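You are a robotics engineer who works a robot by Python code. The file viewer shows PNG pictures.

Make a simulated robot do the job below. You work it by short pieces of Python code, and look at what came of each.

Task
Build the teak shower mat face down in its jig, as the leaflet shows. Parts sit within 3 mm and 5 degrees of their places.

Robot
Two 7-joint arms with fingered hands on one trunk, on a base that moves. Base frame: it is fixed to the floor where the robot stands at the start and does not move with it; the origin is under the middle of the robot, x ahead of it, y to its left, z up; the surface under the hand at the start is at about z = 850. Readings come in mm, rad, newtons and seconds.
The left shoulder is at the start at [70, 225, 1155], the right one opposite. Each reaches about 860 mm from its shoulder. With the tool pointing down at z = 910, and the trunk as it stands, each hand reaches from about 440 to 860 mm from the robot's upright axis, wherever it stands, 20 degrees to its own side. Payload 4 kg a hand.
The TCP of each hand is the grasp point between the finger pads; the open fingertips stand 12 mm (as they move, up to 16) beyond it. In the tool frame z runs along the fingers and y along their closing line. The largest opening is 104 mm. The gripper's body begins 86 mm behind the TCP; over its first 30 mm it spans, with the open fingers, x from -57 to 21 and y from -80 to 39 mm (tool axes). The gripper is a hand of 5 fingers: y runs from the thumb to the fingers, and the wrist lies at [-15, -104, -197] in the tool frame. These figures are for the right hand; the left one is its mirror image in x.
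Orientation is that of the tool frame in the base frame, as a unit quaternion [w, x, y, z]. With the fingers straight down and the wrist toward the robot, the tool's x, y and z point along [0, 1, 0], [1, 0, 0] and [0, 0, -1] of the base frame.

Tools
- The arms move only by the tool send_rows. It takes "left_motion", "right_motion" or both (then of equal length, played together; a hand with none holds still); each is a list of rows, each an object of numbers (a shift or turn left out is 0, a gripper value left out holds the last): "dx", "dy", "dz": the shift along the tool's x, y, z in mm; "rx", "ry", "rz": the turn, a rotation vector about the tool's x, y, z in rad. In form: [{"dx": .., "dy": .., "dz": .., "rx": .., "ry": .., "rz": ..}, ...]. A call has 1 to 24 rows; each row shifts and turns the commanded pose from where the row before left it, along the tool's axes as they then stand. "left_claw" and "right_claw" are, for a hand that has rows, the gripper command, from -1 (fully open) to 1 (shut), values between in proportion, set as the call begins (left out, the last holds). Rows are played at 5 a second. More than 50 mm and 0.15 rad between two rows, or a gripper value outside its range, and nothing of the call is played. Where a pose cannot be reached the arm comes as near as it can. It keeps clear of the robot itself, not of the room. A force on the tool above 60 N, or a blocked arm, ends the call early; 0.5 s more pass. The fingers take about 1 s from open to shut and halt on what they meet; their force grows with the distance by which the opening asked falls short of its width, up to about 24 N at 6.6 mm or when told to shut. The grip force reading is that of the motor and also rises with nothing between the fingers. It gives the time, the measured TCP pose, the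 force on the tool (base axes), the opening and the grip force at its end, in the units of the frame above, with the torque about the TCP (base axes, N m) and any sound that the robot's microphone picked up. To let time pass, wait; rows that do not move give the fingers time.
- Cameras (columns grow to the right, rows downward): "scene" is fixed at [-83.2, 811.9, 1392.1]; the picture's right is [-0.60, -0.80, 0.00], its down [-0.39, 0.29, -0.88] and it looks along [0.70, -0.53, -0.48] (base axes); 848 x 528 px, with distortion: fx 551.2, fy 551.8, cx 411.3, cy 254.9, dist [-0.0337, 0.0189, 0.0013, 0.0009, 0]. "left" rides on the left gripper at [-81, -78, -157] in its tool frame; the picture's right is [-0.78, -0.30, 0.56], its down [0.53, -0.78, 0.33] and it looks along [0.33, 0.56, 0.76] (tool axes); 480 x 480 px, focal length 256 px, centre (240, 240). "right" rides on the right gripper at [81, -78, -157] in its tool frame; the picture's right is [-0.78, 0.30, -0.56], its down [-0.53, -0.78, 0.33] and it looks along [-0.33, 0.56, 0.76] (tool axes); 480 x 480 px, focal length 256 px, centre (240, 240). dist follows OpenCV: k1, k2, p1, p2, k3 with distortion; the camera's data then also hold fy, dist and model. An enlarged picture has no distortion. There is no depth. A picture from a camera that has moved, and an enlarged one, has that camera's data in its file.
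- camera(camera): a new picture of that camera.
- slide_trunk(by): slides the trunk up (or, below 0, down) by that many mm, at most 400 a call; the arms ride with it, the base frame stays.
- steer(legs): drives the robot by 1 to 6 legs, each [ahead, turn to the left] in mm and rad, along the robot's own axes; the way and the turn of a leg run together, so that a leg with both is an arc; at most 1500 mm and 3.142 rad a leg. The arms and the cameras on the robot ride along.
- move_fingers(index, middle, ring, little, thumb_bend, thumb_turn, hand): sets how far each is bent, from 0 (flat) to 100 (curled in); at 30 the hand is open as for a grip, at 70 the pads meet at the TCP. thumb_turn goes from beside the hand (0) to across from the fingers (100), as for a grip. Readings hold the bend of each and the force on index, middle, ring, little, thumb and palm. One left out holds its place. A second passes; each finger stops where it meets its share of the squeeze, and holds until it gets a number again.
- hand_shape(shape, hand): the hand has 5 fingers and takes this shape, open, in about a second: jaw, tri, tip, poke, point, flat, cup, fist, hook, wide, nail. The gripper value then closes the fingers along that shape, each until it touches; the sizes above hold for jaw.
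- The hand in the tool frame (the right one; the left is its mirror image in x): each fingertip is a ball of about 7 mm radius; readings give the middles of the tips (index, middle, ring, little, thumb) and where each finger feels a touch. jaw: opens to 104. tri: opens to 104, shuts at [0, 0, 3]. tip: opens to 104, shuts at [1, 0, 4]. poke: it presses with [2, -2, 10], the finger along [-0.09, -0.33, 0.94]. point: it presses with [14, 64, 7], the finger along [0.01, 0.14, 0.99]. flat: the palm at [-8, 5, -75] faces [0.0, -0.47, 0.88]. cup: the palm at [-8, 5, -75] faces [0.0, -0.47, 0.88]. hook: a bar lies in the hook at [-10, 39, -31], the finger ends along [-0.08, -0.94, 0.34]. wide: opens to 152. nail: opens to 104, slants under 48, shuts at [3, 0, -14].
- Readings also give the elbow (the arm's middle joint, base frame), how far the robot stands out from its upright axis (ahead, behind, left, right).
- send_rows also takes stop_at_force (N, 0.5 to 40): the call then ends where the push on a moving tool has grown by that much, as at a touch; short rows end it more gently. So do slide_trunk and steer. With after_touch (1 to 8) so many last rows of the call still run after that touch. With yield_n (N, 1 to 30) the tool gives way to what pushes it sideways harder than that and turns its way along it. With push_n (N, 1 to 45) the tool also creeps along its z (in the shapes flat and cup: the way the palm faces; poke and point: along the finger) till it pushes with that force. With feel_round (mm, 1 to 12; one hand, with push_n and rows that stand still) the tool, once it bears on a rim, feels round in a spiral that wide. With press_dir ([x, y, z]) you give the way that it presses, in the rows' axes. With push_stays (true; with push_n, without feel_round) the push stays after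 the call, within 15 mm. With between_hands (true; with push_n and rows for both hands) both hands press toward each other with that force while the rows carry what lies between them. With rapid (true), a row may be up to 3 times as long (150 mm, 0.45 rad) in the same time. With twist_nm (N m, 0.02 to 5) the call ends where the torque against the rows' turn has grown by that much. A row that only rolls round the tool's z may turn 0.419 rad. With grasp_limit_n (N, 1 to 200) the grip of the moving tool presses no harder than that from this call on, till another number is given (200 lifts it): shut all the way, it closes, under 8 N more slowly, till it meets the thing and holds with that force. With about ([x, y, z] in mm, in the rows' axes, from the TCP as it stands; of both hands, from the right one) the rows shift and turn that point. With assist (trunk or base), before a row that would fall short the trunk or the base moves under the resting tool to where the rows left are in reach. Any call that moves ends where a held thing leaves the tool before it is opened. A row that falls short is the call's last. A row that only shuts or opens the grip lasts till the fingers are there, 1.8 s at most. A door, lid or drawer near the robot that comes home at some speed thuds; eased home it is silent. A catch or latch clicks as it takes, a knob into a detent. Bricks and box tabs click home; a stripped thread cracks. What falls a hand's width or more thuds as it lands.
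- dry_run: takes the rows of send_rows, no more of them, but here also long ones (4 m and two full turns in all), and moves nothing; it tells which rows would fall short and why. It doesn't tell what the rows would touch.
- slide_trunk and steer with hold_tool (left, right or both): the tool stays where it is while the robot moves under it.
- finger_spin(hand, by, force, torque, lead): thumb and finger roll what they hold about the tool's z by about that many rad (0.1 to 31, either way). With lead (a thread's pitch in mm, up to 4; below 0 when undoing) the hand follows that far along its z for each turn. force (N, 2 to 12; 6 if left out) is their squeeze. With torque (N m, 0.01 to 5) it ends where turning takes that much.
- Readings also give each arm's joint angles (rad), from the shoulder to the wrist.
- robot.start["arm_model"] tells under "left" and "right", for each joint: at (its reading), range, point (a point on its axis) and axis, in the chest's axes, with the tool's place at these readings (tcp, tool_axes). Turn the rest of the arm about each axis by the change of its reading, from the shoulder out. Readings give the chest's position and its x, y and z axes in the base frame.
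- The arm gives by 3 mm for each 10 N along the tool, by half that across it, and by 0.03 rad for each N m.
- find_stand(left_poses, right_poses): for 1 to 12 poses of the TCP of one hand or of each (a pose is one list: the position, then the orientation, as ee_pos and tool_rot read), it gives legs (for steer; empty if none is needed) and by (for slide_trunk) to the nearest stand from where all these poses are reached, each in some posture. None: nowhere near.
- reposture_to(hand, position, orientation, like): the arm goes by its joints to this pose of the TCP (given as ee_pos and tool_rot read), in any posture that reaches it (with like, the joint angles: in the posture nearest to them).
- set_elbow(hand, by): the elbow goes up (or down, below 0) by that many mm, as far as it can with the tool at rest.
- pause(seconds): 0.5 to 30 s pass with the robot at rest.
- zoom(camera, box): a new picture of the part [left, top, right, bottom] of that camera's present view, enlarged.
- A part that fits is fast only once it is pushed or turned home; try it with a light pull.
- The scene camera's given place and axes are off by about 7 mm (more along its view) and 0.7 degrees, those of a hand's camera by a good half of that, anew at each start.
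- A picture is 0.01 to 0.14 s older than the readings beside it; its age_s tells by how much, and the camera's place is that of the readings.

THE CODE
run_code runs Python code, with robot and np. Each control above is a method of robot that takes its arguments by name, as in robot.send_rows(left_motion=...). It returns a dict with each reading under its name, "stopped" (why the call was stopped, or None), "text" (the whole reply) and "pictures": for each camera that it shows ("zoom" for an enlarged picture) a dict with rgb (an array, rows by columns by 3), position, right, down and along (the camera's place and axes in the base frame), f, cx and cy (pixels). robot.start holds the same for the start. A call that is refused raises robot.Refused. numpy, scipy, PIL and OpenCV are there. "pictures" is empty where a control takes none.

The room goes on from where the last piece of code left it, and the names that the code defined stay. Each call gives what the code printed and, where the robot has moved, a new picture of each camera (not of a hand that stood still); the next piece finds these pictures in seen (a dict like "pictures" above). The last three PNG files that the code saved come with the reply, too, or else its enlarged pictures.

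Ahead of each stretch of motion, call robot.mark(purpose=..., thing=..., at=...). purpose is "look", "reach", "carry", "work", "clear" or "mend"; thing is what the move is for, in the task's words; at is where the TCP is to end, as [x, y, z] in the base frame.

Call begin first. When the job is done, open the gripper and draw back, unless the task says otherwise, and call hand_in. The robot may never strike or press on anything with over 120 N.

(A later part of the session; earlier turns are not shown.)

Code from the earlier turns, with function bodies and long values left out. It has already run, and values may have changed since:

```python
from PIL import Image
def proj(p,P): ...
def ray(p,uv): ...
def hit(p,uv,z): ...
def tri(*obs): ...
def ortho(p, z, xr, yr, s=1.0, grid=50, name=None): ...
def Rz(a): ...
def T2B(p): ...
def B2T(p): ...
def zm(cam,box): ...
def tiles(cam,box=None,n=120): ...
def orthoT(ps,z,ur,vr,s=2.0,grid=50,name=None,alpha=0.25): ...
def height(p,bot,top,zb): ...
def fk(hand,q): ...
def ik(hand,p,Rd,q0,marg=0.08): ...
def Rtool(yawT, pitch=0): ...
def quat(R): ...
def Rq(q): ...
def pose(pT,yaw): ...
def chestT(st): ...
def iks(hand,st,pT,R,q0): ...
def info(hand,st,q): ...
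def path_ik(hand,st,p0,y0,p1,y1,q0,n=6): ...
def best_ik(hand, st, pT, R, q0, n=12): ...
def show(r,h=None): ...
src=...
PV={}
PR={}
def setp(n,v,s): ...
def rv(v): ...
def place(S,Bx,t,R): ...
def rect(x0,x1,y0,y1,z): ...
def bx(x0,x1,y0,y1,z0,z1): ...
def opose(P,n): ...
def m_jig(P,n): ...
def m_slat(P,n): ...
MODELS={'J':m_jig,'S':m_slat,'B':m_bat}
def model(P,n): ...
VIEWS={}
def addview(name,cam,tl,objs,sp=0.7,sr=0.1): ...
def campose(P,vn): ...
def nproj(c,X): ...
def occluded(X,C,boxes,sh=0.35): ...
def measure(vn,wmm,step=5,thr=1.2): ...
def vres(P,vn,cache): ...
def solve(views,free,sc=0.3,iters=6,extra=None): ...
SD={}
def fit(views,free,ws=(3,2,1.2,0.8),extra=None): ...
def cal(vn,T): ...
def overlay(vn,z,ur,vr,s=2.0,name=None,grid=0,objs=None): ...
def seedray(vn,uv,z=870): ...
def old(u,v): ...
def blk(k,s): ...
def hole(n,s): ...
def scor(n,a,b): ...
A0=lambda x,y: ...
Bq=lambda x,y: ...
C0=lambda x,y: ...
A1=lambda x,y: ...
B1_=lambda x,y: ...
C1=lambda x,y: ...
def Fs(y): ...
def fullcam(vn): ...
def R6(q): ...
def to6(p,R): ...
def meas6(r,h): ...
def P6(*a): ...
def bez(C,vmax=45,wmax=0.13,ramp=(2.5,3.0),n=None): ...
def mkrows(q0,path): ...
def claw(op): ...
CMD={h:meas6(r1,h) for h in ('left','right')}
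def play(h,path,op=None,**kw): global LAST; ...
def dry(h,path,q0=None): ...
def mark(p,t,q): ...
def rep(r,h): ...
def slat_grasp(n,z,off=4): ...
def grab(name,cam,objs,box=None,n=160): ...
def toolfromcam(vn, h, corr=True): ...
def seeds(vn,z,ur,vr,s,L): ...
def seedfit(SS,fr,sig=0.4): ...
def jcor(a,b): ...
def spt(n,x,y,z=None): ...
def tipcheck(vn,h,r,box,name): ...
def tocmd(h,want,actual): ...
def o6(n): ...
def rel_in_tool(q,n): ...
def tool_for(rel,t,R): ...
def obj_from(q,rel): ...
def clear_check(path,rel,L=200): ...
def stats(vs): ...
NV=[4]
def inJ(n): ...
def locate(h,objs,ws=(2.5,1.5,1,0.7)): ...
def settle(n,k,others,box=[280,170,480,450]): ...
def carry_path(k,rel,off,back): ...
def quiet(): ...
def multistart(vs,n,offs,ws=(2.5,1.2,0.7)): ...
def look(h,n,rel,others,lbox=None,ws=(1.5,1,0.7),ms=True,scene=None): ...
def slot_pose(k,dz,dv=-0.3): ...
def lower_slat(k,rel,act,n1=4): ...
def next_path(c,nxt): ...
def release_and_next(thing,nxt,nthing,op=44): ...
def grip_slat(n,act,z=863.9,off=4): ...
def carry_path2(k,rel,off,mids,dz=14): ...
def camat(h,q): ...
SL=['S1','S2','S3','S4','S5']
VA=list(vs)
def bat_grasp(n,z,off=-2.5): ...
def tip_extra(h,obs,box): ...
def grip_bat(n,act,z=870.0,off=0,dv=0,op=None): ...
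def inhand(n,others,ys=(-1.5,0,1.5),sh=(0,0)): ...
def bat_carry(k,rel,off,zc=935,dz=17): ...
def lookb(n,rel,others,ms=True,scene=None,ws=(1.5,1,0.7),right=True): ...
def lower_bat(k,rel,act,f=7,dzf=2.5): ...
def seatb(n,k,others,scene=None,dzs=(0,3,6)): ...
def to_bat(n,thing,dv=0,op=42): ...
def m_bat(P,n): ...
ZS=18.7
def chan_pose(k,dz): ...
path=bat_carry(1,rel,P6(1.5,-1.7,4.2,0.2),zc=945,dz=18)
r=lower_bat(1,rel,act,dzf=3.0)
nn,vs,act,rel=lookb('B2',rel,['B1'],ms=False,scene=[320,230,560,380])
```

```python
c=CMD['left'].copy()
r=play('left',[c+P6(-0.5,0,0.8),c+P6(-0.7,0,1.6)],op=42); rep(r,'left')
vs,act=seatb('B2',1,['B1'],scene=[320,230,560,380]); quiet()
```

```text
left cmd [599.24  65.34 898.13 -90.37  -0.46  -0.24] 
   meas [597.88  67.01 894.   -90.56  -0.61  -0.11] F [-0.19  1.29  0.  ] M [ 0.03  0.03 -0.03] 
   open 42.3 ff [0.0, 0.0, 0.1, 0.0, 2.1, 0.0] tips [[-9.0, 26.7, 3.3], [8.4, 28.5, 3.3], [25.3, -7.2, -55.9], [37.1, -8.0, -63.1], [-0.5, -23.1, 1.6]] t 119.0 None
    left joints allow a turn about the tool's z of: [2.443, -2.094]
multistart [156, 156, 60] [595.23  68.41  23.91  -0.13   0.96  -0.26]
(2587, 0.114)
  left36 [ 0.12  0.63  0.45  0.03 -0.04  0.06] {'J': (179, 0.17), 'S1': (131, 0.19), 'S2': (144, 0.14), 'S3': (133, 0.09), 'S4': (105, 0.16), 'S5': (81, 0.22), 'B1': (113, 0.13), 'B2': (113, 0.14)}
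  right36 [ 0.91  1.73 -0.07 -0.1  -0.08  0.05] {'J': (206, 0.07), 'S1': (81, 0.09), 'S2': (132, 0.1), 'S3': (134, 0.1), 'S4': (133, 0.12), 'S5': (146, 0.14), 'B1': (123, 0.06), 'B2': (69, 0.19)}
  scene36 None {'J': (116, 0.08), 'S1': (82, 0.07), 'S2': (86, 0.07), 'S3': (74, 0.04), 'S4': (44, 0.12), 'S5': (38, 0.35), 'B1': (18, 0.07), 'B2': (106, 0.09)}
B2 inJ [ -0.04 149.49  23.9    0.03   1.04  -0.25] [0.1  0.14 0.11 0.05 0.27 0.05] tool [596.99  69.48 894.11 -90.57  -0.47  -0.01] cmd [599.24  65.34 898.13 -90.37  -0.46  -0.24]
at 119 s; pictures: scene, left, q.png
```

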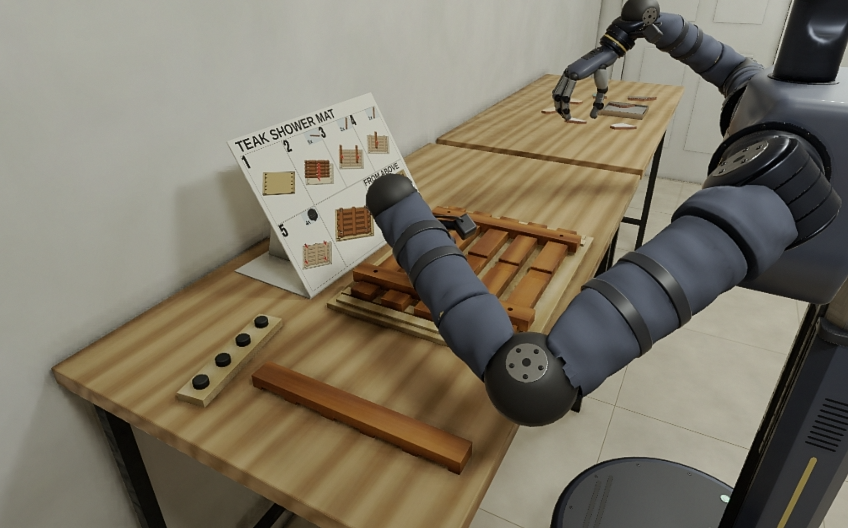

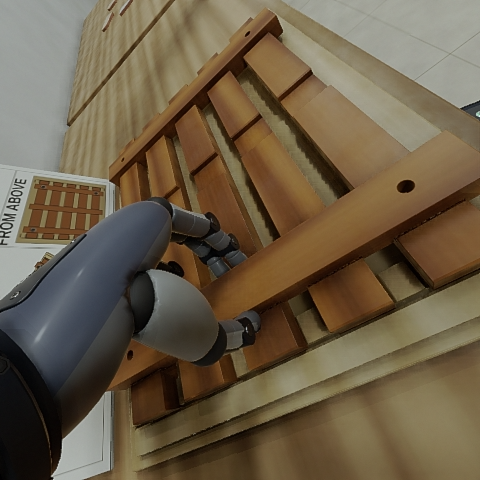

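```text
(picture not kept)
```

```python
def press_bat(thing,k,act,du=0.0):
    c=CMD['left'].copy(); t,R=chan_pose(k,0); top=c+P6(t[0]-act[0],t[1]-act[1],912-act[2]); top[4:]=0
    mark('work',thing,P6(t[0],t[1],900))
    m=c.copy(); m[2]=top[2]-3
    r=play('left',bez([c,m,top],n=3,ramp=(1,1))); rep(r,'left')
    c=CMD['left'].copy()
    r=play('left',[c]*5+[c+P6(du/2),c+P6(du),c+P6(du),c+P6(du)],op=0,push_n=15); rep(r,'left')
    CMD['left'][2]=meas6(r,'left')[2]-2
    return r
r=press_bat('second outer batten',1,act)
vs,act=seatb('B2',1,['B1'],scene=[320,230,560,380]); quiet()
```

```text
left cmd [597.42  64.72 916.02 -90.37   0.     0.  ] 
   meas [593.54  65.88 912.1  -90.45  -0.11   0.02] F [-0.57  0.69  0.2 ] M [ 0.01 -0.    0.03] 
   open 42.3 ff [0.1, 0.0, 0.1, 0.1, 0.0, 0.1] tips [[-8.3, 27.9, 3.2], [9.0, 28.6, 4.0], [25.3, -7.2, -55.9], [37.3, -7.3, -62.0], [-0.3, -28.9, 3.4]] t 120.1 None
    left joints allow a turn about the tool's z of: [2.443, -3.316]
left cmd [597.42  64.72 916.02 -90.37   0.     0.  ] 
   meas [593.5   64.58 901.4  -90.56   0.07  -0.25] F [-2.51 -0.96 13.1 ] M [-0.03  0.1  -0.01] 
   open 0.0 ff [0.0, 0.1, 0.0, 0.0, 0.0, 0.1] tips [[-7.0, -1.1, 2.2], [10.4, 1.0, 2.3], [25.2, -4.7, -66.2], [36.8, -6.0, -71.2], [1.6, 1.6, 0.2]] t 123.5 None
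    left joints allow a turn about the tool's z of: [2.443, -2.094]
multistart [163, 160, 101] [595.4   68.43  18.62  -0.16   0.02  -0.01]
(2566, 0.121)
  left37 [ 0.77 -0.21  1.32  0.1   0.02  0.13] {'J': (188, 0.1), 'S1': (134, 0.19), 'S2': (143, 0.19), 'S3': (143, 0.12), 'S4': (107, 0.19), 'S5': (77, 0.24), 'B1': (112, 0.12), 'B2': (93, 0.06)}
  right37 [ 0.85  0.73 -0.31 -0.1   0.06  0.01] {'J': (214, 0.09), 'S1': (82, 0.09), 'S2': (134, 0.11), 'S3': (133, 0.1), 'S4': (138, 0.17), 'S5': (148, 0.13), 'B1': (125, 0.07), 'B2': (63, 0.13)}
  scene37 None {'J': (122, 0.08), 'S1': (81, 0.18), 'S2': (82, 0.16), 'S3': (70, 0.07), 'S4': (45, 0.14), 'S5': (38, 0.33), 'B1': (18, 0.04), 'B2': (76, 0.1)}
B2 inJ [  0.15 149.47  18.54   0.02   0.22  -0.  ] [0.11 0.13 0.11 0.04 0.26 0.05] tool [593.07  66.24 901.   -90.61   0.22  -0.19] cmd [597.42  64.72 899.4  -90.37   0.     0.  ]
at 124 s; pictures: scene, left, q.png
```

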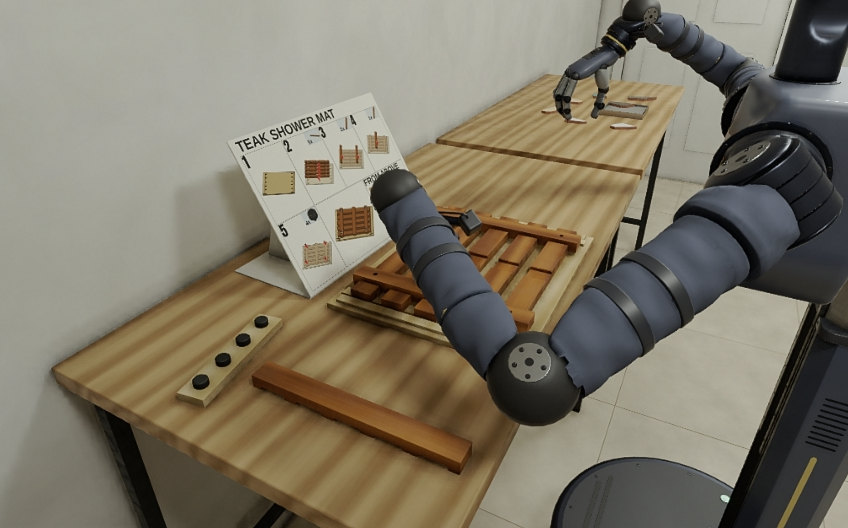

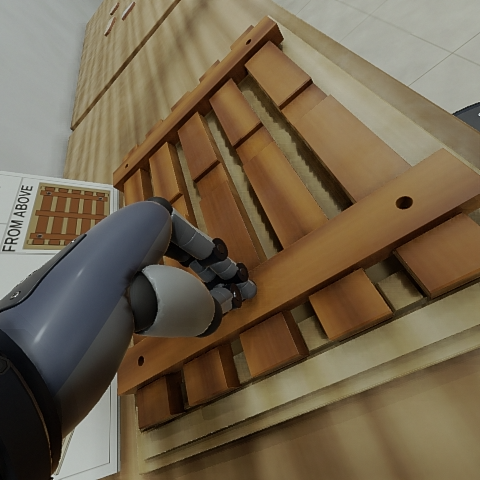

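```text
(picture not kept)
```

```python
NV[0]+=1; v=grab('scene%d'%NV[0],'scene',['B3'],[240,350,490,480],100); setp('B3',PV['B3'],[5,5,0,3,0,0])
multistart([v],'B3',[(0,d) for d in (0,2,4)]); stats([v])
r=to_bat('B3','middle batten',op=48)
```

```text
multistart [136, 136, 136] [585.25 340.64   0.    -0.18   0.     0.  ]
  scene38 None {'B3': (161, 0.08)}
left cmd [586.05 339.14 890.   -90.18   0.     0.  ] 
   meas [584.01 341.39 882.2  -90.09   0.09  -0.14] F [-0.22 -0.01 -0.5 ] M [0.03 0.01 0.01] 
   open 47.1 ff [0.0, 0.1, 0.0, 0.1, 0.0, 0.0] tips [[-9.3, 31.1, 4.3], [8.7, 30.9, 4.4], [24.8, -7.2, -55.2], [36.0, -7.8, -61.9], [-0.3, -31.8, 3.2]] t 126.3 None
    left joints allow a turn about the tool's z of: [1.571, -1.396]
at 126 s; pictures: scene, left, 989_zoom.png, 990_zoom.png, 991_zoom.png
```

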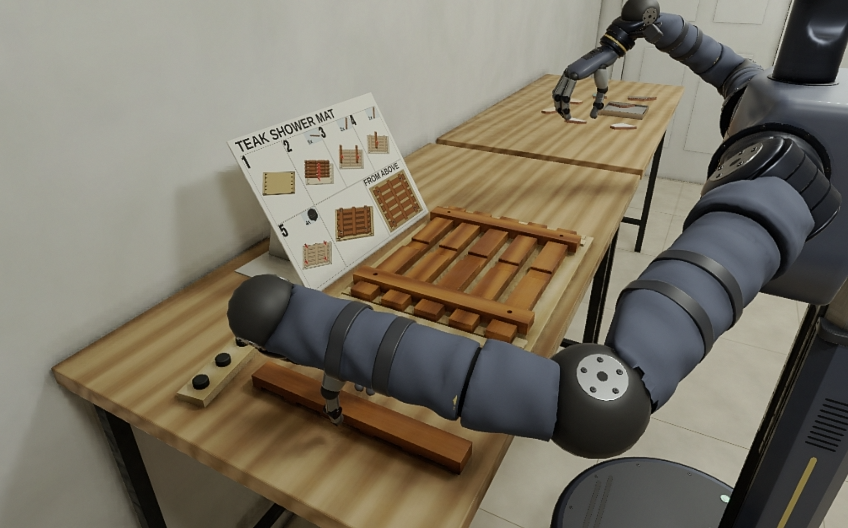

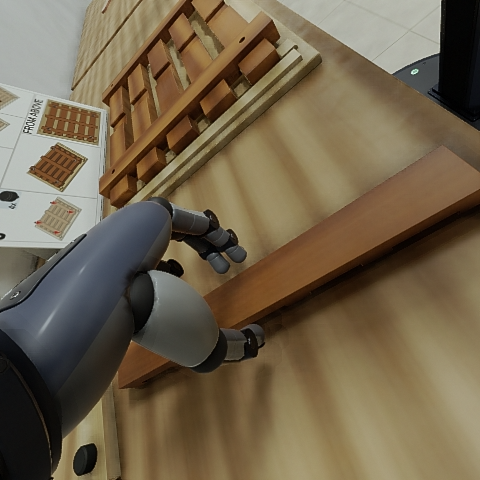

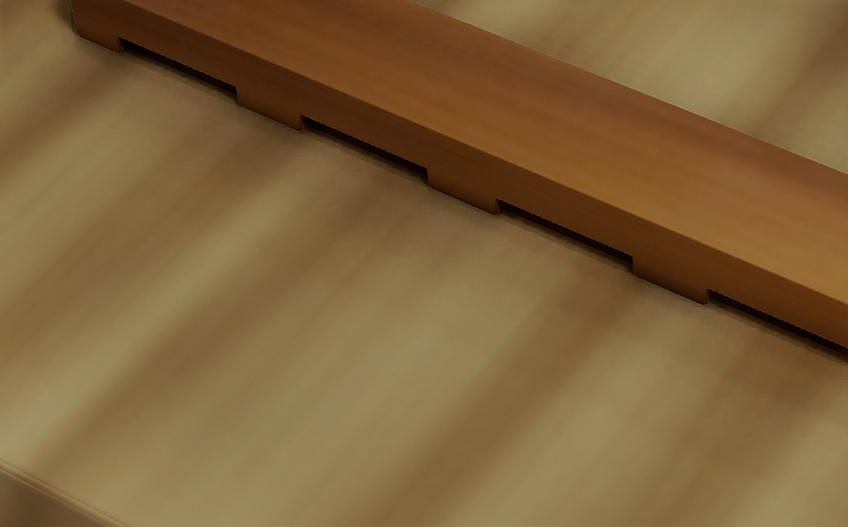

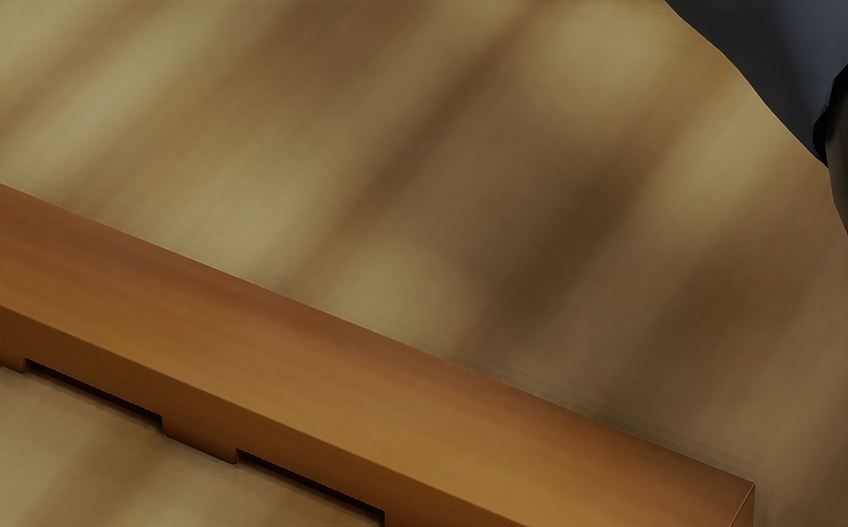

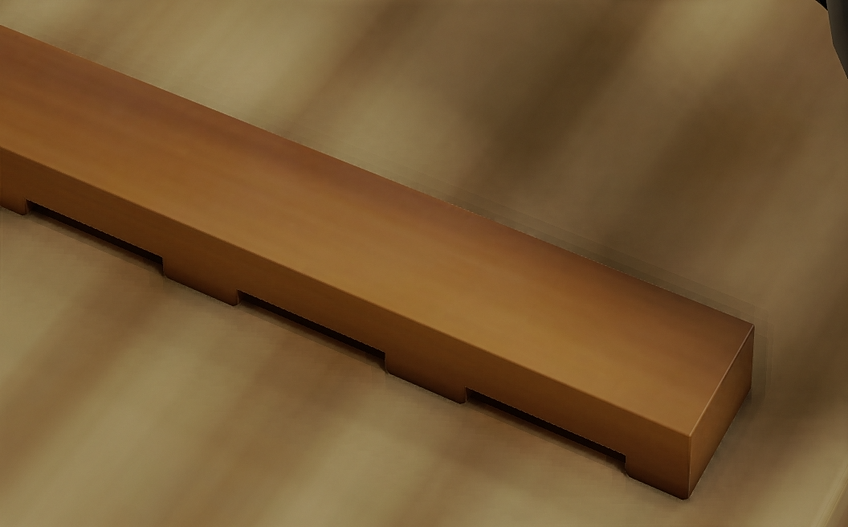

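```python
CMD['left'][2]=882.6
NV[0]+=1; v=grab('left%d'%NV[0],'left',['J','B1','B2','B3']+SL); PR['v_'+v][1][:]=[1.5]*3+[0.15]*3
print(fit([v],['v_'+v],ws=(3,2,1,0.7))); stats([v]); act=toolfromcam(v,'left'); print(act,CMD['left']); VB3=v
g=tocmd('left',bat_grasp('B3',871.0,1.0),act); c=CMD['left']; m=g.copy(); m[2]=c[2]-2
r=play('left',bez([c,m,g],n=3,ramp=(1,2))); rep(r,'left')
r=play('left',[CMD['left']]*2,op=0); rep(r,'left')
v,act,rel=inhand('B3',['B1','B2'],sh=(0,0)); quiet()
```

```text
(1022, 0.136)
  left39 [ 0.94  0.9   0.28  0.09 -0.09  0.02] {'J': (184, 0.11), 'B1': (82, 0.09), 'B2': (105, 0.12), 'B3': (109, 0.07), 'S1': (105, 0.34), 'S2': (112, 0.23), 'S3': (108, 0.11), 'S4': (109, 0.23), 'S5': (108, 0.19)}
[584.19 342.4  882.96 -90.09   0.1   -0.17] [586.05 339.14 882.6  -90.18   0.     0.  ]
left cmd [588.12 337.37 870.64 -90.26  -0.1    0.17] 
   meas [585.19 339.87 872.1  -90.09  -0.15   0.38] F [-0.36 -0.06 -0.1 ] M [ 0.    0.01 -0.03] 
   open 47.1 ff [0.1, 0.1, 0.0, 0.0, 0.1, 0.1] tips [[-9.3, 31.1, 4.3], [8.7, 30.9, 4.4], [24.8, -7.2, -55.2], [36.0, -7.8, -61.9], [-0.3, -31.8, 3.2]] t 127.4 None
    left joints allow a turn about the tool's z of: [1.571, -1.396]
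left cmd [588.12 337.37 870.64 -90.26  -0.1    0.17] 
   meas [585.36 340.02 871.7  -89.97  -0.29   0.3 ] F [ 0.19 -0.31 -0.2 ] M [-0.01  0.01  0.  ] 
   open 28.8 ff [12.3, 10.2, 0.0, 0.1, 22.6, 0.0] tips [[-8.9, 22.6, 3.6], [8.9, 21.2, 2.5], [24.7, -5.9, -58.5], [35.3, -8.3, -64.8], [-0.4, -22.2, 3.5]] t 128.7 None
    left joints allow a turn about the tool's z of: [1.571, -1.396]
multistart [80, 75, 33, 19, 18, 18] [584.74 342.41   0.09  -0.33   0.38  -0.14]
(959, 0.14)
  left40 [ 0.35  1.49  0.62  0.14 -0.07  0.04] {'J': (180, 0.13), 'S1': (78, 0.26), 'S2': (112, 0.19), 'S3': (109, 0.16), 'S4': (109, 0.23), 'S5': (98, 0.15), 'B1': (75, 0.08), 'B2': (101, 0.15), 'B3_40': (97, 0.03)}
[584.77 342.42   0.08  -0.34   0.47  -0.14] [586.3  341.79 871.88 -90.01  -0.17   0.29] (array([-1.47, -0.52, 20.86]), array([[ 1.  ,  0.01, -0.01],
       [ 0.01, -1.  ,  0.  ],
       [-0.01, -0.  , -1.  ]]))
at 129 s; pictures: scene, left, q.png
```

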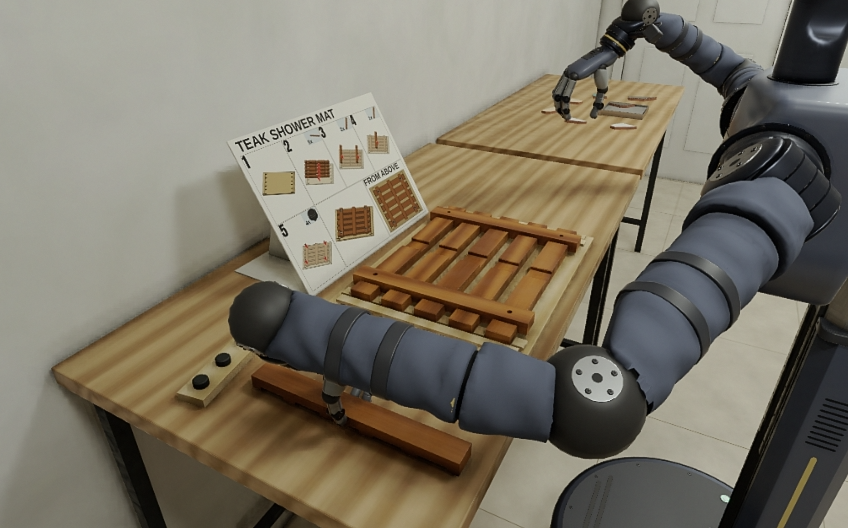

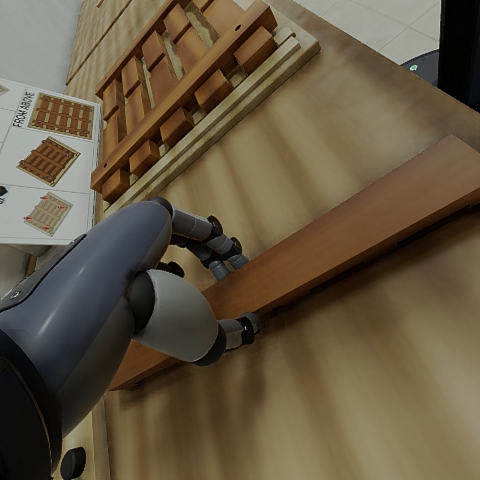

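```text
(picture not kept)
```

```python
mark('carry','middle batten',tool_for(rel,*chan_pose(0,4)))
c=CMD['left'].copy(); r=play('left',[c+P6(0,0,3),c+P6(0,0,8),c+P6(0,0,12)]); rep(r,'left')
nn,vs,act,rel2=lookb('B3',rel,['B1','B2'],right=False,scene=[240,340,490,480]); print(rel2); quiet()
```

```text
left cmd [588.12 337.37 882.64 -90.26  -0.1    0.17] 
   meas [586.21 338.98 883.2  -89.97  -0.15   0.38] F [ 0.15 -0.4  -1.8 ] M [-0.03  0.03  0.01] 
   open 27.4 ff [12.0, 10.5, 0.0, 0.0, 22.6, 0.0] tips [[-8.9, 22.6, 3.6], [8.9, 21.2, 2.5], [24.9, -5.1, -64.6], [36.7, -5.5, -72.2], [1.2, -23.4, 2.1]] t 129.8 None
    left joints allow a turn about the tool's z of: [1.571, -1.396]
multistart [207, 206, 206, 206, 206, 33] [585.79 341.63  10.87  -0.79   0.56  -0.75]
(1156, 0.108)
  left41 [ 1.81  1.98  1.52  0.06 -0.05  0.1 ] {'J': (185, 0.11), 'B3_41': (94, 0.04), 'S1': (99, 0.29), 'S2': (112, 0.2), 'S3': (110, 0.12), 'S4': (109, 0.21), 'S5': (109, 0.14), 'B1': (80, 0.07), 'B2': (105, 0.11)}
  scene41 None {'J': (1, 0.0), 'B3_41': (152, 0.04)}
pred [584.68 341.66  11.37  -0.34   0.47  -0.18] 
fit  [585.48 342.12  11.42  -0.84   0.62  -0.67] [0.14 0.2  0.24 0.05 0.29 0.07] 
inJ [-10.66 423.13  11.42  -0.66   0.62  -0.67] 
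tool [586.38 341.35 883.3  -90.04  -0.16   0.3 ] cmd [588.12 337.37 882.64 -90.26  -0.1    0.17]
(array([-0.84, -0.67, 20.93]), array([[ 1.  ,  0.01, -0.01],
       [ 0.01, -1.  ,  0.01],
       [-0.01, -0.01, -1.  ]]))
at 130 s; pictures: scene, left, q.png
```

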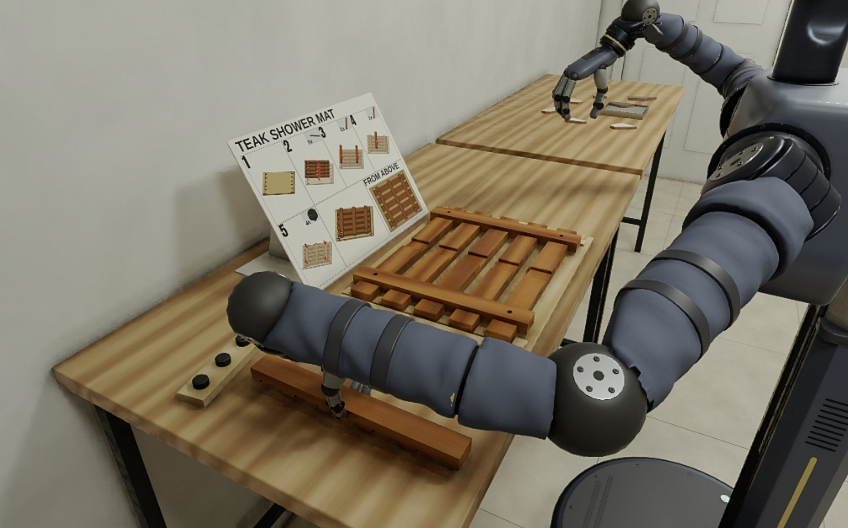

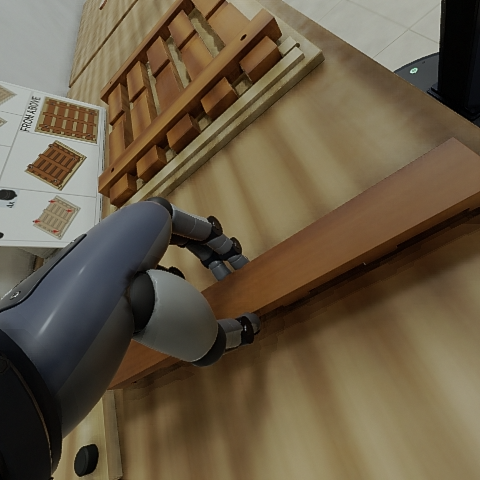

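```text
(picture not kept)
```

```python
rel=rel2
c0=CMD['left']; want=tool_for(rel,*chan_pose(0,18))+P6(2.7,-2.2,0.3,0.1); want[4:]=0
a=c0.copy(); a[2]=950; b=want.copy(); b[2]=955; mid=(a+b)/2
path=bez([c0,a,mid,b,b,want],vmax=40,ramp=(3.5,5))+[want]; print(np.round(np.array(path)[:,:3]).T)
r=play('left',path); rep(r,'left')
```

```text
[[588. 588. 589. 590. 591. 592. 593. 594. 595. 596. 597. 598. 598. 599. 599. 599. 599.]
 [337. 328. 305. 267. 228. 189. 149. 110.  70.  31.  -9. -44. -71. -83. -84. -84. -84.]
 [888. 903. 918. 929. 937. 942. 945. 948. 949. 950. 949. 946. 939. 925. 913. 909. 909.]]
left cmd [598.55 -84.08 908.87 -89.28   0.     0.  ] 
   meas [597.32 -82.16 911.5  -89.61  -0.11   0.02] F [-0.38  0.61 -1.6 ] M [ 0.02 -0.01  0.01] 
   open 27.4 ff [12.0, 10.6, 0.0, 0.1, 22.6, 0.1] tips [[-8.6, 21.0, 3.7], [8.9, 21.2, 2.5], [24.8, -4.4, -65.9], [37.5, -4.8, -70.8], [1.2, -23.4, 2.1]] t 133.4 None
    left joints allow a turn about the tool's z of: [2.618, -3.142]
at 133 s; pictures: scene, left
```

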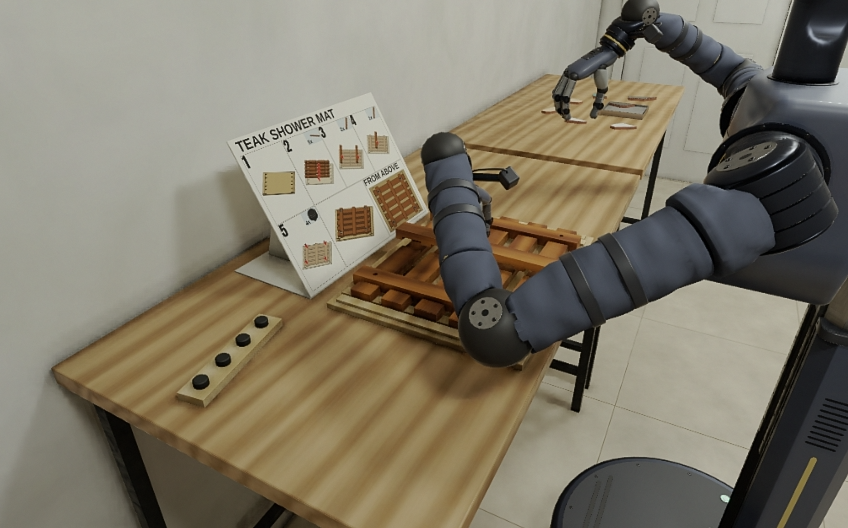

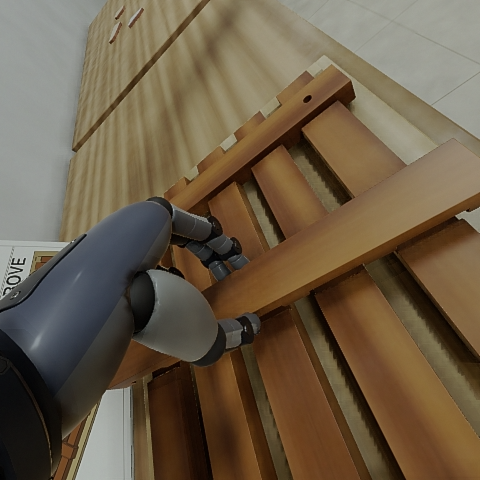

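```python
SB=[340,190,590,350]
nn,vs,act,rel=lookb('B3',rel,['B1','B2'],scene=SB); print(rel)
overlay(vs[0],890,(400,800),(-220,80),2.2,name='a.png');
```

```text
multistart [117, 116, 115, 109, 104, 97] [593.84 -81.06  41.48  -0.09  -0.27  -0.71]
(2215, 0.112)
  left42 [-0.06  1.57  0.59  0.12 -0.06  0.1 ] {'J': (104, 0.15), 'B3_42': (91, 0.05), 'S1': (74, 0.13), 'S2': (92, 0.24), 'S3': (83, 0.07), 'S4': (53, 0.19), 'S5': (38, 0.12), 'B1': (75, 0.02)}
  right42 [ 0.05  1.32  0.18 -0.04 -0.06 -0.04] {'J': (197, 0.11), 'B3_42': (103, 0.08), 'S1': (73, 0.14), 'S2': (109, 0.09), 'S3': (108, 0.13), 'S4': (87, 0.16), 'S5': (93, 0.19), 'B1': (126, 0.06), 'B2': (21, 0.11)}
  scene42 None {'J': (148, 0.06), 'B3_42': (79, 0.08), 'S1': (42, 0.13), 'S2': (70, 0.23), 'S3': (65, 0.12), 'S4': (65, 0.17), 'S5': (80, 0.36), 'B1': (74, 0.03), 'B2': (65, 0.1)}
pred [593.89 -81.92  40.83  -0.34   0.69  -0.8 ] 
fit  [594.04 -80.11  40.67  -0.39  -0.03  -1.04] [0.15 0.12 0.07 0.04 0.23 0.04] 
inJ [-0.76  0.92 40.67 -0.21 -0.03 -1.04] 
tool [594.81 -80.79 912.74 -89.57  -0.     0.1 ] cmd [598.55 -84.08 908.87 -89.28   0.     0.  ]
(array([-0.76, -0.64, 21.12]), array([[ 1.  ,  0.01, -0.02],
       [ 0.01, -1.  , -0.  ],
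       [-0.02,  0.  , -1.  ]]))
at 133 s; pictures: a.png
```

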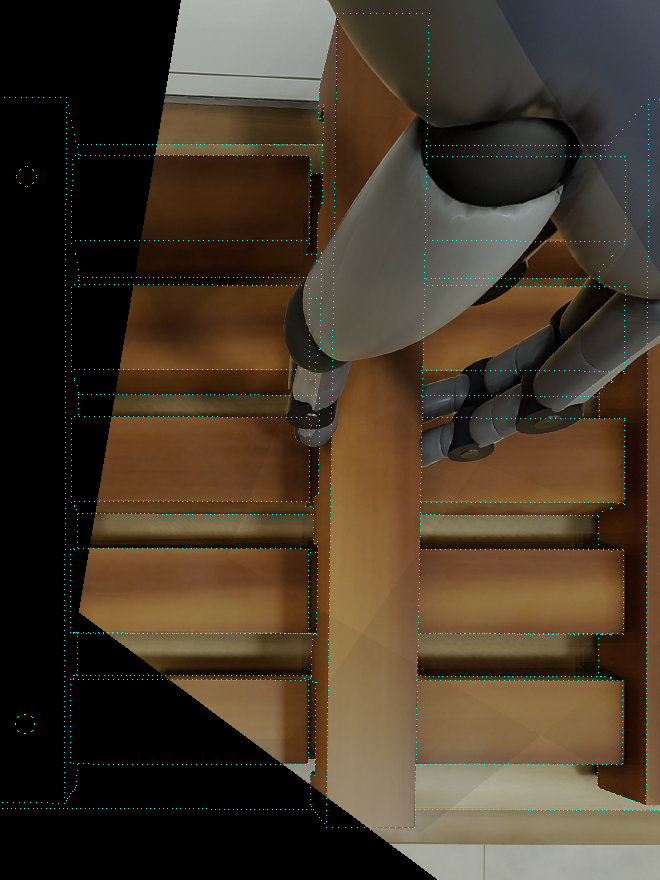

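```python
print(fit(vs,['v_'+v for v in vs[:2]]+[nn,'B1','B2']+SL,ws=(1,0.6)))
for n in SL+['B1','B2',nn]: print(n,inJ(n))
act=toolfromcam(vs[0],'left'); rel=rel_in_tool(act,nn)
mu=np.mean([inJ(n)[0] for n in ('B1','B2')]); mv=np.mean([inJ(n)[1] for n in SL]); print(mu,mv)
def chan_pose(k,dz):
    t,R=o6('J'); return t+R@[mu-0.1,k*150.2+mv,ZS+dz], R
r=lower_bat(0,rel,act,dzf=1.5)
nn,vs,act,rel=lookb('B3',rel,['B1','B2'],ms=False,scene=SB); quiet()
```

```text
(2206, 0.081)
S1 [-124.23   -0.26   12.72   90.05   -0.24   -0.28]
S2 [-62.24  -0.29  12.45  90.04  -0.21  -0.19]
S3 [-0.16 -0.25 12.4  90.05 -0.29 -0.2 ]
S4 [62.1  -0.06 12.38 90.17 -0.3  -0.26]
S5 [123.45  -0.14  12.56  90.14  -0.09  -0.19]
B1 [   0.03 -150.27   18.59   -0.01   -0.01    0.02]
B2 [  0.17 149.59  18.63  -0.01   0.07   0.02]
B3_42 [-0.68  0.96 40.68 -0.22  0.01 -1.02]
0.09965663578633722 -0.2008061132984916
STOPPED stopped in row 6 (left hand): the force on the tool changed by as much as was asked; the commanded pose now lies on the row's line, as far along as the tool got
left cmd [599.6  -85.24 888.37 -89.06  -1.02   0.01] 
   meas [596.63 -84.92 894.5  -89.28  -0.75  -0.19] F [-2.59  0.83  0.6 ] M [0.06 0.02 0.02] 
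   open 27.1 ff [12.4, 11.1, 0.0, 0.0, 24.6, 0.1] tips [[-8.6, 21.0, 3.7], [8.9, 21.2, 2.5], [24.8, -4.4, -65.9], [37.5, -4.8, -70.8], [-0.5, -23.3, 3.8]] t 135.3 stopped in row 6 (left hand): the force on the tool changed by as much as was asked; the commanded pose now lies on the row's line, as far along as the tool got
    left joints allow a turn about the tool's z of: [2.618, -1.745]
    stopped in row 6 (left hand): the force on the tool changed by as much as was asked; the commanded pose now lies on the row's line, as far along as the tool got
(2089, 0.078)
  left43 [-0.41  0.96  1.01  0.17 -0.09  0.1 ] {'J': (61, 0.08), 'B3_43': (78, 0.08), 'S1': (73, 0.12), 'S2': (89, 0.12), 'S3': (79, 0.04), 'S4': (48, 0.07), 'S5': (36, 0.16), 'B1': (75, 0.04)}
  right43 [ 0.1   1.17  0.04  0.02 -0.04 -0.07] {'J': (195, 0.07), 'B3_43': (92, 0.07), 'S1': (73, 0.11), 'S2': (112, 0.07), 'S3': (107, 0.1), 'S4': (86, 0.13), 'S5': (84, 0.17), 'B1': (124, 0.05), 'B2': (18, 0.05)}
  scene43 None {'J': (147, 0.06), 'B3_43': (52, 0.08), 'S1': (51, 0.15), 'S2': (70, 0.09), 'S3': (71, 0.06), 'S4': (61, 0.06), 'S5': (69, 0.07), 'B1': (76, 0.05), 'B2': (62, 0.06)}
pred [595.22 -82.33  22.69  -0.17  -0.14  -0.22] 
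fit  [594.82 -81.27  22.75  -0.14  -0.33  -0.52] [0.17 0.12 0.08 0.04 0.24 0.05] 
inJ [ 0.03 -0.23 22.75  0.05 -0.33 -0.52] 
tool [596.28 -81.85 894.91 -89.33  -0.81  -0.17] cmd [599.6  -85.24 894.5  -89.06  -1.02   0.01]
at 135 s; pictures: scene, left, q.png
```

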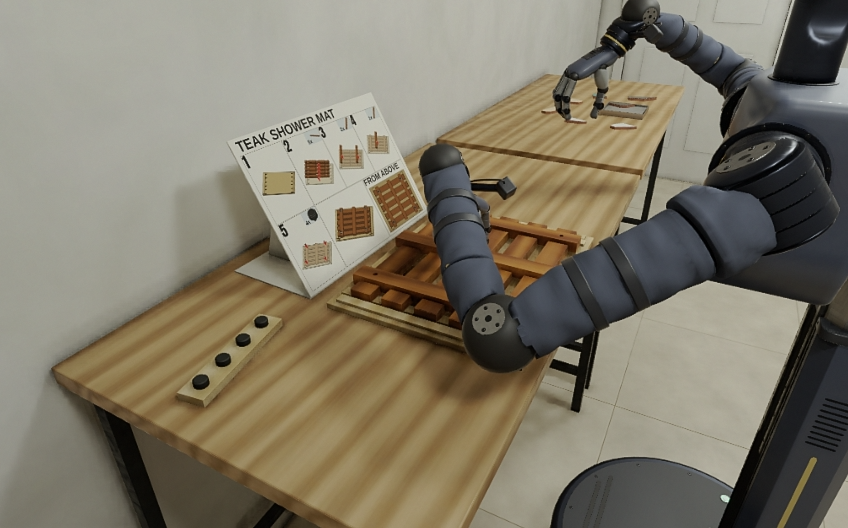

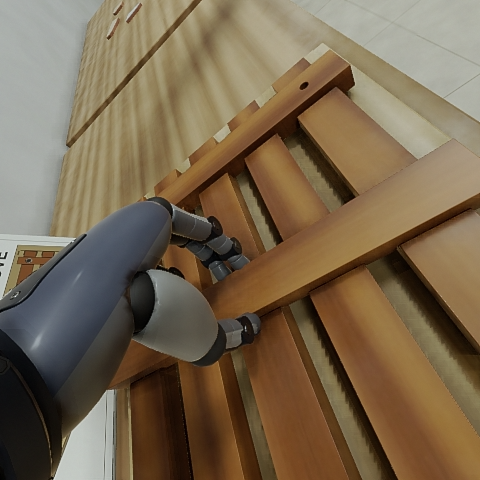

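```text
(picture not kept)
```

```python
c=CMD['left'].copy()
r=play('left',[c+P6(-0.4,0,1.0),c+P6(-0.6,0,2.0)],op=42); rep(r,'left')
vs,act=seatb('B3',0,['B1','B2'],scene=SB); quiet()
```

```text
left cmd [599.   -85.24 896.5  -89.06  -1.02   0.01] 
   meas [596.84 -82.5  896.8  -89.28  -0.77  -0.3 ] F [ 0.04  0.09 -0.9 ] M [ 0.03  0.01 -0.03] 
   open 36.9 ff [0.0, 0.0, 0.0, 0.0, 0.0, 0.0] tips [[-8.2, 26.2, 3.4], [9.4, 25.4, 3.9], [24.8, -4.4, -65.9], [37.5, -4.8, -70.8], [0.5, -27.5, 2.5]] t 136.1 None
    left joints allow a turn about the tool's z of: [2.618, -1.745]
multistart [149, 92, 73] [594.72 -81.15  18.63  -0.14   0.14  -0.02]
(2065, 0.077)
  left44 [0.58 0.27 0.56 0.09 0.04 0.  ] {'J': (71, 0.14), 'S1': (74, 0.13), 'S2': (89, 0.16), 'S3': (77, 0.05), 'S4': (49, 0.06), 'S5': (38, 0.11), 'B1': (73, 0.03), 'B3': (61, 0.04)}
  right44 [ 0.09  1.1   0.02  0.02 -0.04 -0.07] {'J': (197, 0.08), 'S1': (73, 0.11), 'S2': (111, 0.07), 'S3': (103, 0.1), 'S4': (84, 0.13), 'S5': (86, 0.17), 'B1': (124, 0.06), 'B2': (19, 0.04), 'B3': (70, 0.05)}
  scene44 None {'J': (150, 0.05), 'S1': (51, 0.15), 'S2': (71, 0.08), 'S3': (69, 0.06), 'S4': (62, 0.06), 'S5': (71, 0.08), 'B1': (77, 0.05), 'B2': (62, 0.06), 'B3': (53, 0.06)}
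B3 inJ [-0.08 -0.04 18.6   0.05  0.18 -0.02] [0.16 0.12 0.08 0.04 0.24 0.05] tool [596.73 -81.82 897.06 -89.25  -0.76  -0.2 ] cmd [599.   -85.24 896.5  -89.06  -1.02   0.01]
at 136 s; pictures: scene, left, q.png
```

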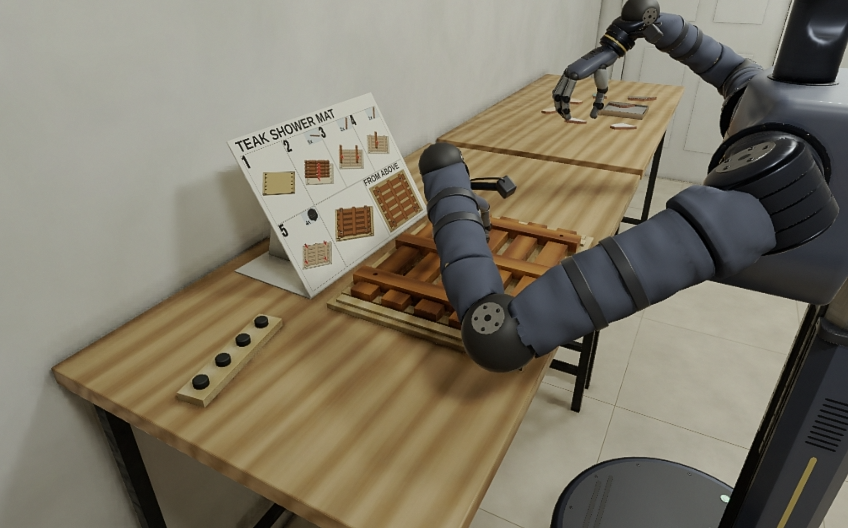

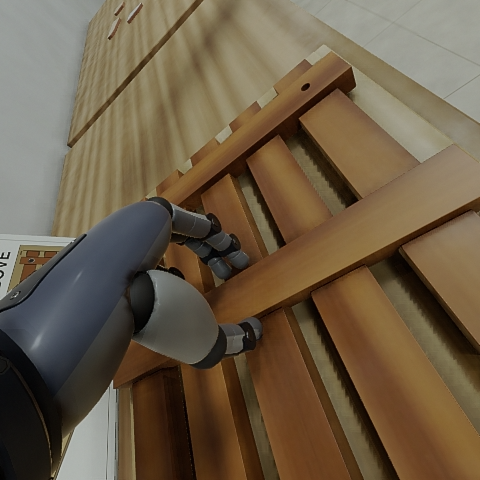

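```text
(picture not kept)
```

```python
Image.fromarray(zm('scene',[296,200,332,230])['rgb']).save('c.png')
NV[0]+=1; VS=grab('scene%d'%NV[0],'scene',[],[165,300,295,415],88)
a_=orthoT([cal(VS,T) for T in VIEWS[VS]['tl']],876,(750,860),(200,450),4,grid=10,alpha=0.12)
b_=orthoT([cal(VA[1],T) for T in VIEWS[VA[1]]['tl']],876,(750,860),(200,450),4,grid=10,alpha=0.12)
Image.fromarray(np.vstack([a_,b_])).save('a.png')
```

```text
at 136 s; pictures: c.png, a.png
```

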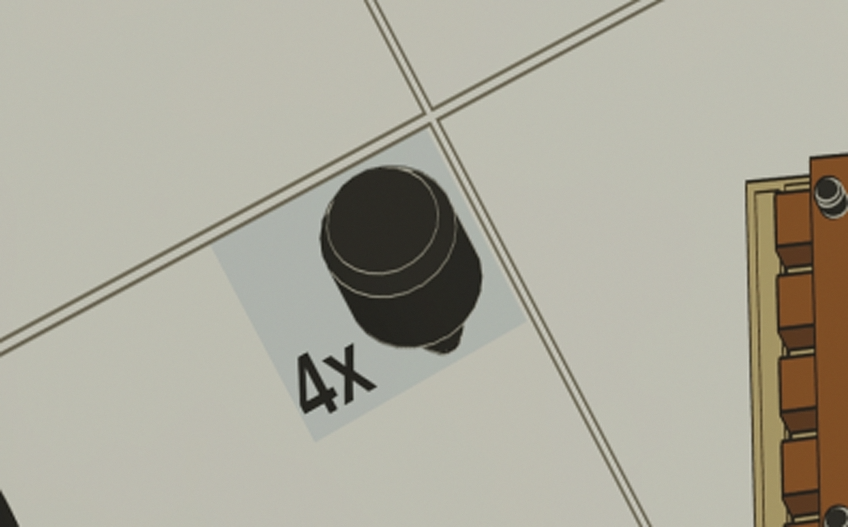

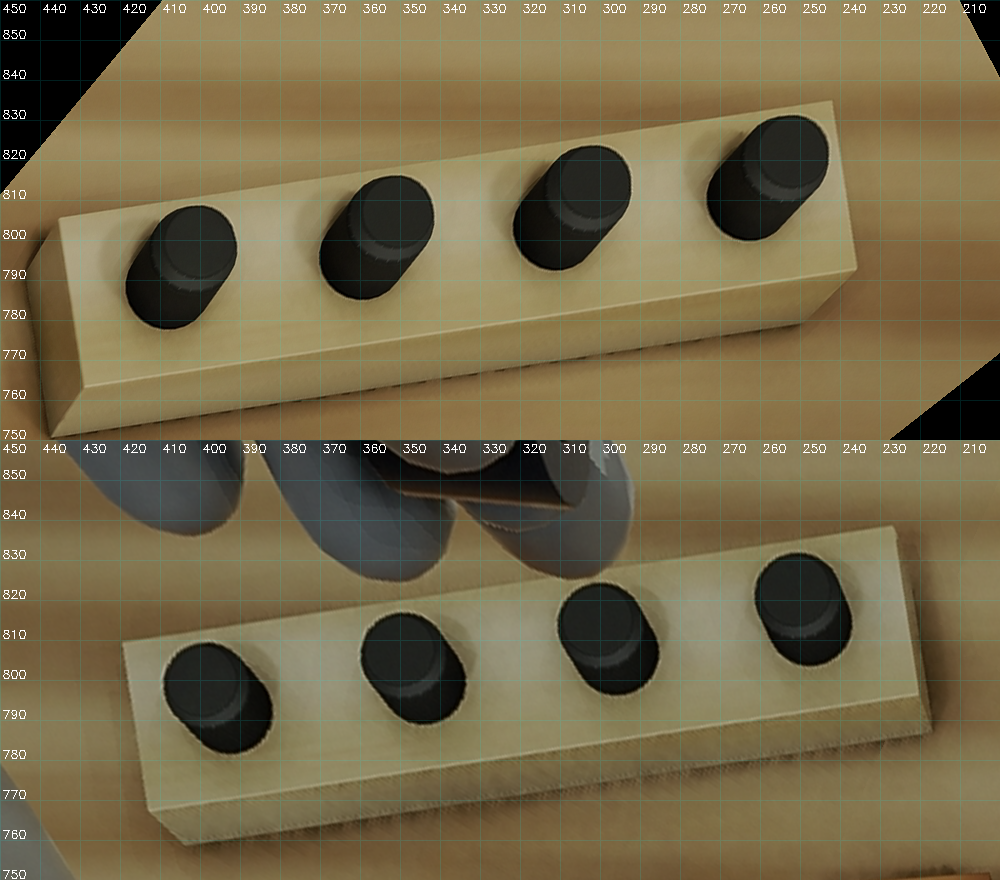

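```python
def m_foot(P,n):
    r,h,ch=P['footd']; S=[]
    for rr,z in ((r,0),(r,h-ch),(r-ch,h)):
        for k in range(28):
            a=k*np.pi/14; c=np.array([rr*np.cos(a),rr*np.sin(a),z]); t=np.array([-np.sin(a),np.cos(a),0])*0.3
            S.append([c-t,c+t])
    t,R=opose(P,n); S=np.array(S)@R.T+t; Bx=[]
    for k in range(6):
        Rk=R@Rz(k*np.pi/6)
        Bx.append((t+R@[0,0,(h-ch)/2],Rk,np.array([r*0.966+0.1,r*0.259+0.3,(h-ch)/2+0.2])))
        Bx.append((t+R@[0,0,h/2],Rk,np.array([(r-ch)*0.966+0.1,(r-ch)*0.259+0.3,h/2+0.2])))
    return S,Bx
MODELS['F']=m_foot; setp('footd',[11,12,2],[0.5,1,0.5])
i0=src.index('def measure'); i1=src.index('def vres')
ms_=src[i0:i1].replace("if min((e0[0]-e0[2])/(e0[0]+5),(e1[0]-e1[2])/(e1[0]+5))<0.13: continue",
 "wd=sorted([(e0[0]-e0[2])/(e0[0]+5),(e1[0]-e1[2])/(e1[0]+5)])\n            if n[0]!='F' and wd[0]<0.13: continue\n            if n[0]=='F' and (min(e0.max(),e1.max())>62 or (wd[1]<0.2 and max(e0.max(),e1.max())>62)): continue")
exec(ms_)
FT=['F1','F2','F3','F4']
for n,(u,v) in zip(FT,[(822.3,251.9),(814.7,301.2),(807,350.5),(799.5,399.7)]): setp(n,[u,v,13.5,0,0,0],[3,3,2,0,0,0])
VIEWS[VS]['objs']=FT; addview('leftF','left',VIEWS[VA[1]]['tl'],FT); PV['v_leftF']=PV['v_'+VA[1]].copy()
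print(fit([VS,'leftF'],FT+['footd'],ws=(1.2,0.8,0.5))); stats([VS,'leftF'])
for n in FT+['footd']: print(n,PV[n],SD[n])
a_=overlay(VS,876,(750,860),(200,450),4); b_=overlay('leftF',876,(750,860),(200,450),4); Image.fromarray(np.vstack([a_,b_])).save('a.png')
def holeT(n,s): return hole(n,s)(PV)
HO=[holeT('B1',1),holeT('B1',-1),holeT('B2',1),holeT('B2',-1)]; print(HO)
st=(112,-133,0,1155); q0=np.array(r['left_joint angles'])
for p in [(822,252,876),(800,400,876)]+[tuple(h+[0,0,14]) for h in HO]:
    out=[]
    for y in (0,-20,-40,-60,-80):
        q,w,er=path_ik('left',st,(596,-82,900),-90,p,y,q0); out.append(best_ik('left',st,p,Rtool(y),q)[0])
    print(np.round(p),out)
```

```text
(546, 0.091)
  scene45 None {'F1': (64, 0.08), 'F2': (65, 0.08), 'F3': (66, 0.09), 'F4': (67, 0.1)}
  leftF [ 0.38 -0.27  1.22  0.07 -0.11  0.08] {'F1': (72, 0.09), 'F2': (71, 0.09), 'F3': (69, 0.1), 'F4': (72, 0.1)}
F1 [822.96 251.5   13.56   0.     0.     0.  ] [0.18 0.12 0.19 0.   0.   0.  ]
F2 [815.41 301.01  13.57   0.     0.     0.  ] [0.17 0.11 0.19 0.   0.   0.  ]
F3 [807.88 350.52  13.58   0.     0.     0.  ] [0.17 0.11 0.19 0.   0.   0.  ]
F4 [800.3  400.03  13.61   0.     0.     0.  ] [0.17 0.11 0.19 0.   0.   0.  ]
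footd [10.77 10.9   1.49] [0.05 0.13 0.07]
[array([ 718.46, -231.72,  890.45]), array([ 470.24, -230.89,  890.52]), array([719.56,  68.09, 890.48]), array([471.34,  68.95, 890.57])]
[822 252 876] [0.5, 0.5, 0.5, None, None]
[800 400 876] [0.5, 0.2, None, None, None]
[ 718. -232.  904.] [0.4, 0.5, 0.5, 0.5, 0.5]
[ 470. -231.  905.] [0.3, 0.3, 0.3, 0.3, 0.4]
[720.  68. 904.] [0.5, 0.5, 0.5, 0.5, 0.5]
[471.  69. 905.] [None, None, None, 0.1, 0.2]
at 136 s; pictures: a.png
```

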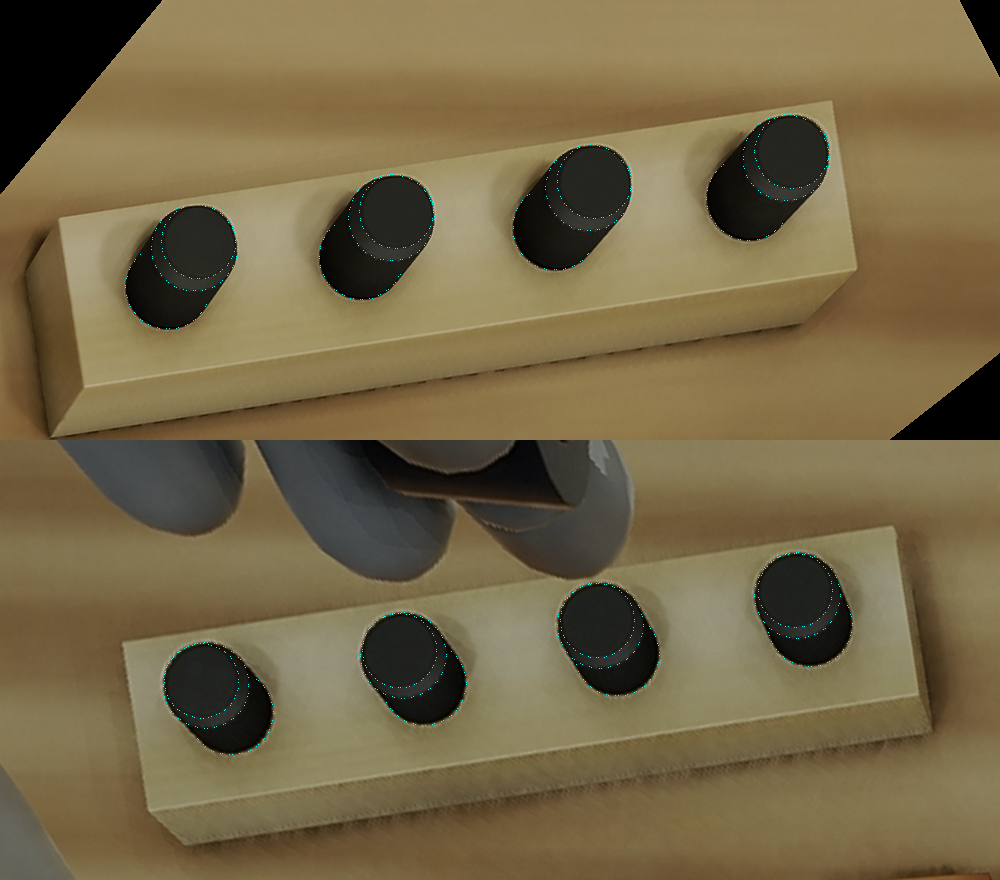

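```python
def foot_grasp(n,z,yaw,y0=1.5):
    f=PV[n]; q=P6(f[0],f[1],z,yaw); q[:3]-=R6(q)@[0,y0,0]; return q
def to_foot(n,thing,yaw,off=P6(1.5,-2,0),via=None):
    c=CMD['left'].copy(); g=foot_grasp(n,893,yaw)+off; a=c.copy(); a[2]=965; a[4:]=0; b=g.copy(); b[2]=950
    mid=P6(min(680,(a[0]+b[0])/2),max(190,(a[1]+b[1])/2),950,(a[3]+b[3])/2) if via is None else via
    p=bez([c,a,a,mid,mid,b,b,g],vmax=45,ramp=(2.5,5))+[g]; print(np.round(np.array(p)[:,:4]).T); return p
p=to_foot('F1','first foot',-15); dry('left',p)
```

```text
[[599. 601. 612. 626. 641. 659. 678. 700. 722. 747. 772. 796. 815. 822. 823. 823. 823.]
 [-85. -79. -43.  -2.  38.  78. 116. 149. 178. 202. 222. 237. 246. 250. 250. 250. 250.]
 [905. 930. 949. 953. 955. 954. 953. 952. 950. 948. 945. 940. 930. 910. 897. 893. 893.]
 [-89. -88. -83. -77. -71. -64. -57. -50. -43. -36. -29. -22. -17. -15. -15. -15. -15.]]
17 every row is in reach
left fingertips at the last pose, as now bent (base frame): [[673.0, 560.0, 887.0], [671.0, 578.0, 887.0], [637.0, 589.0, 956.0], [636.0, 601.0, 962.0], [619.0, 560.0, 888.0]]
at 136 s; pictures: scene
```

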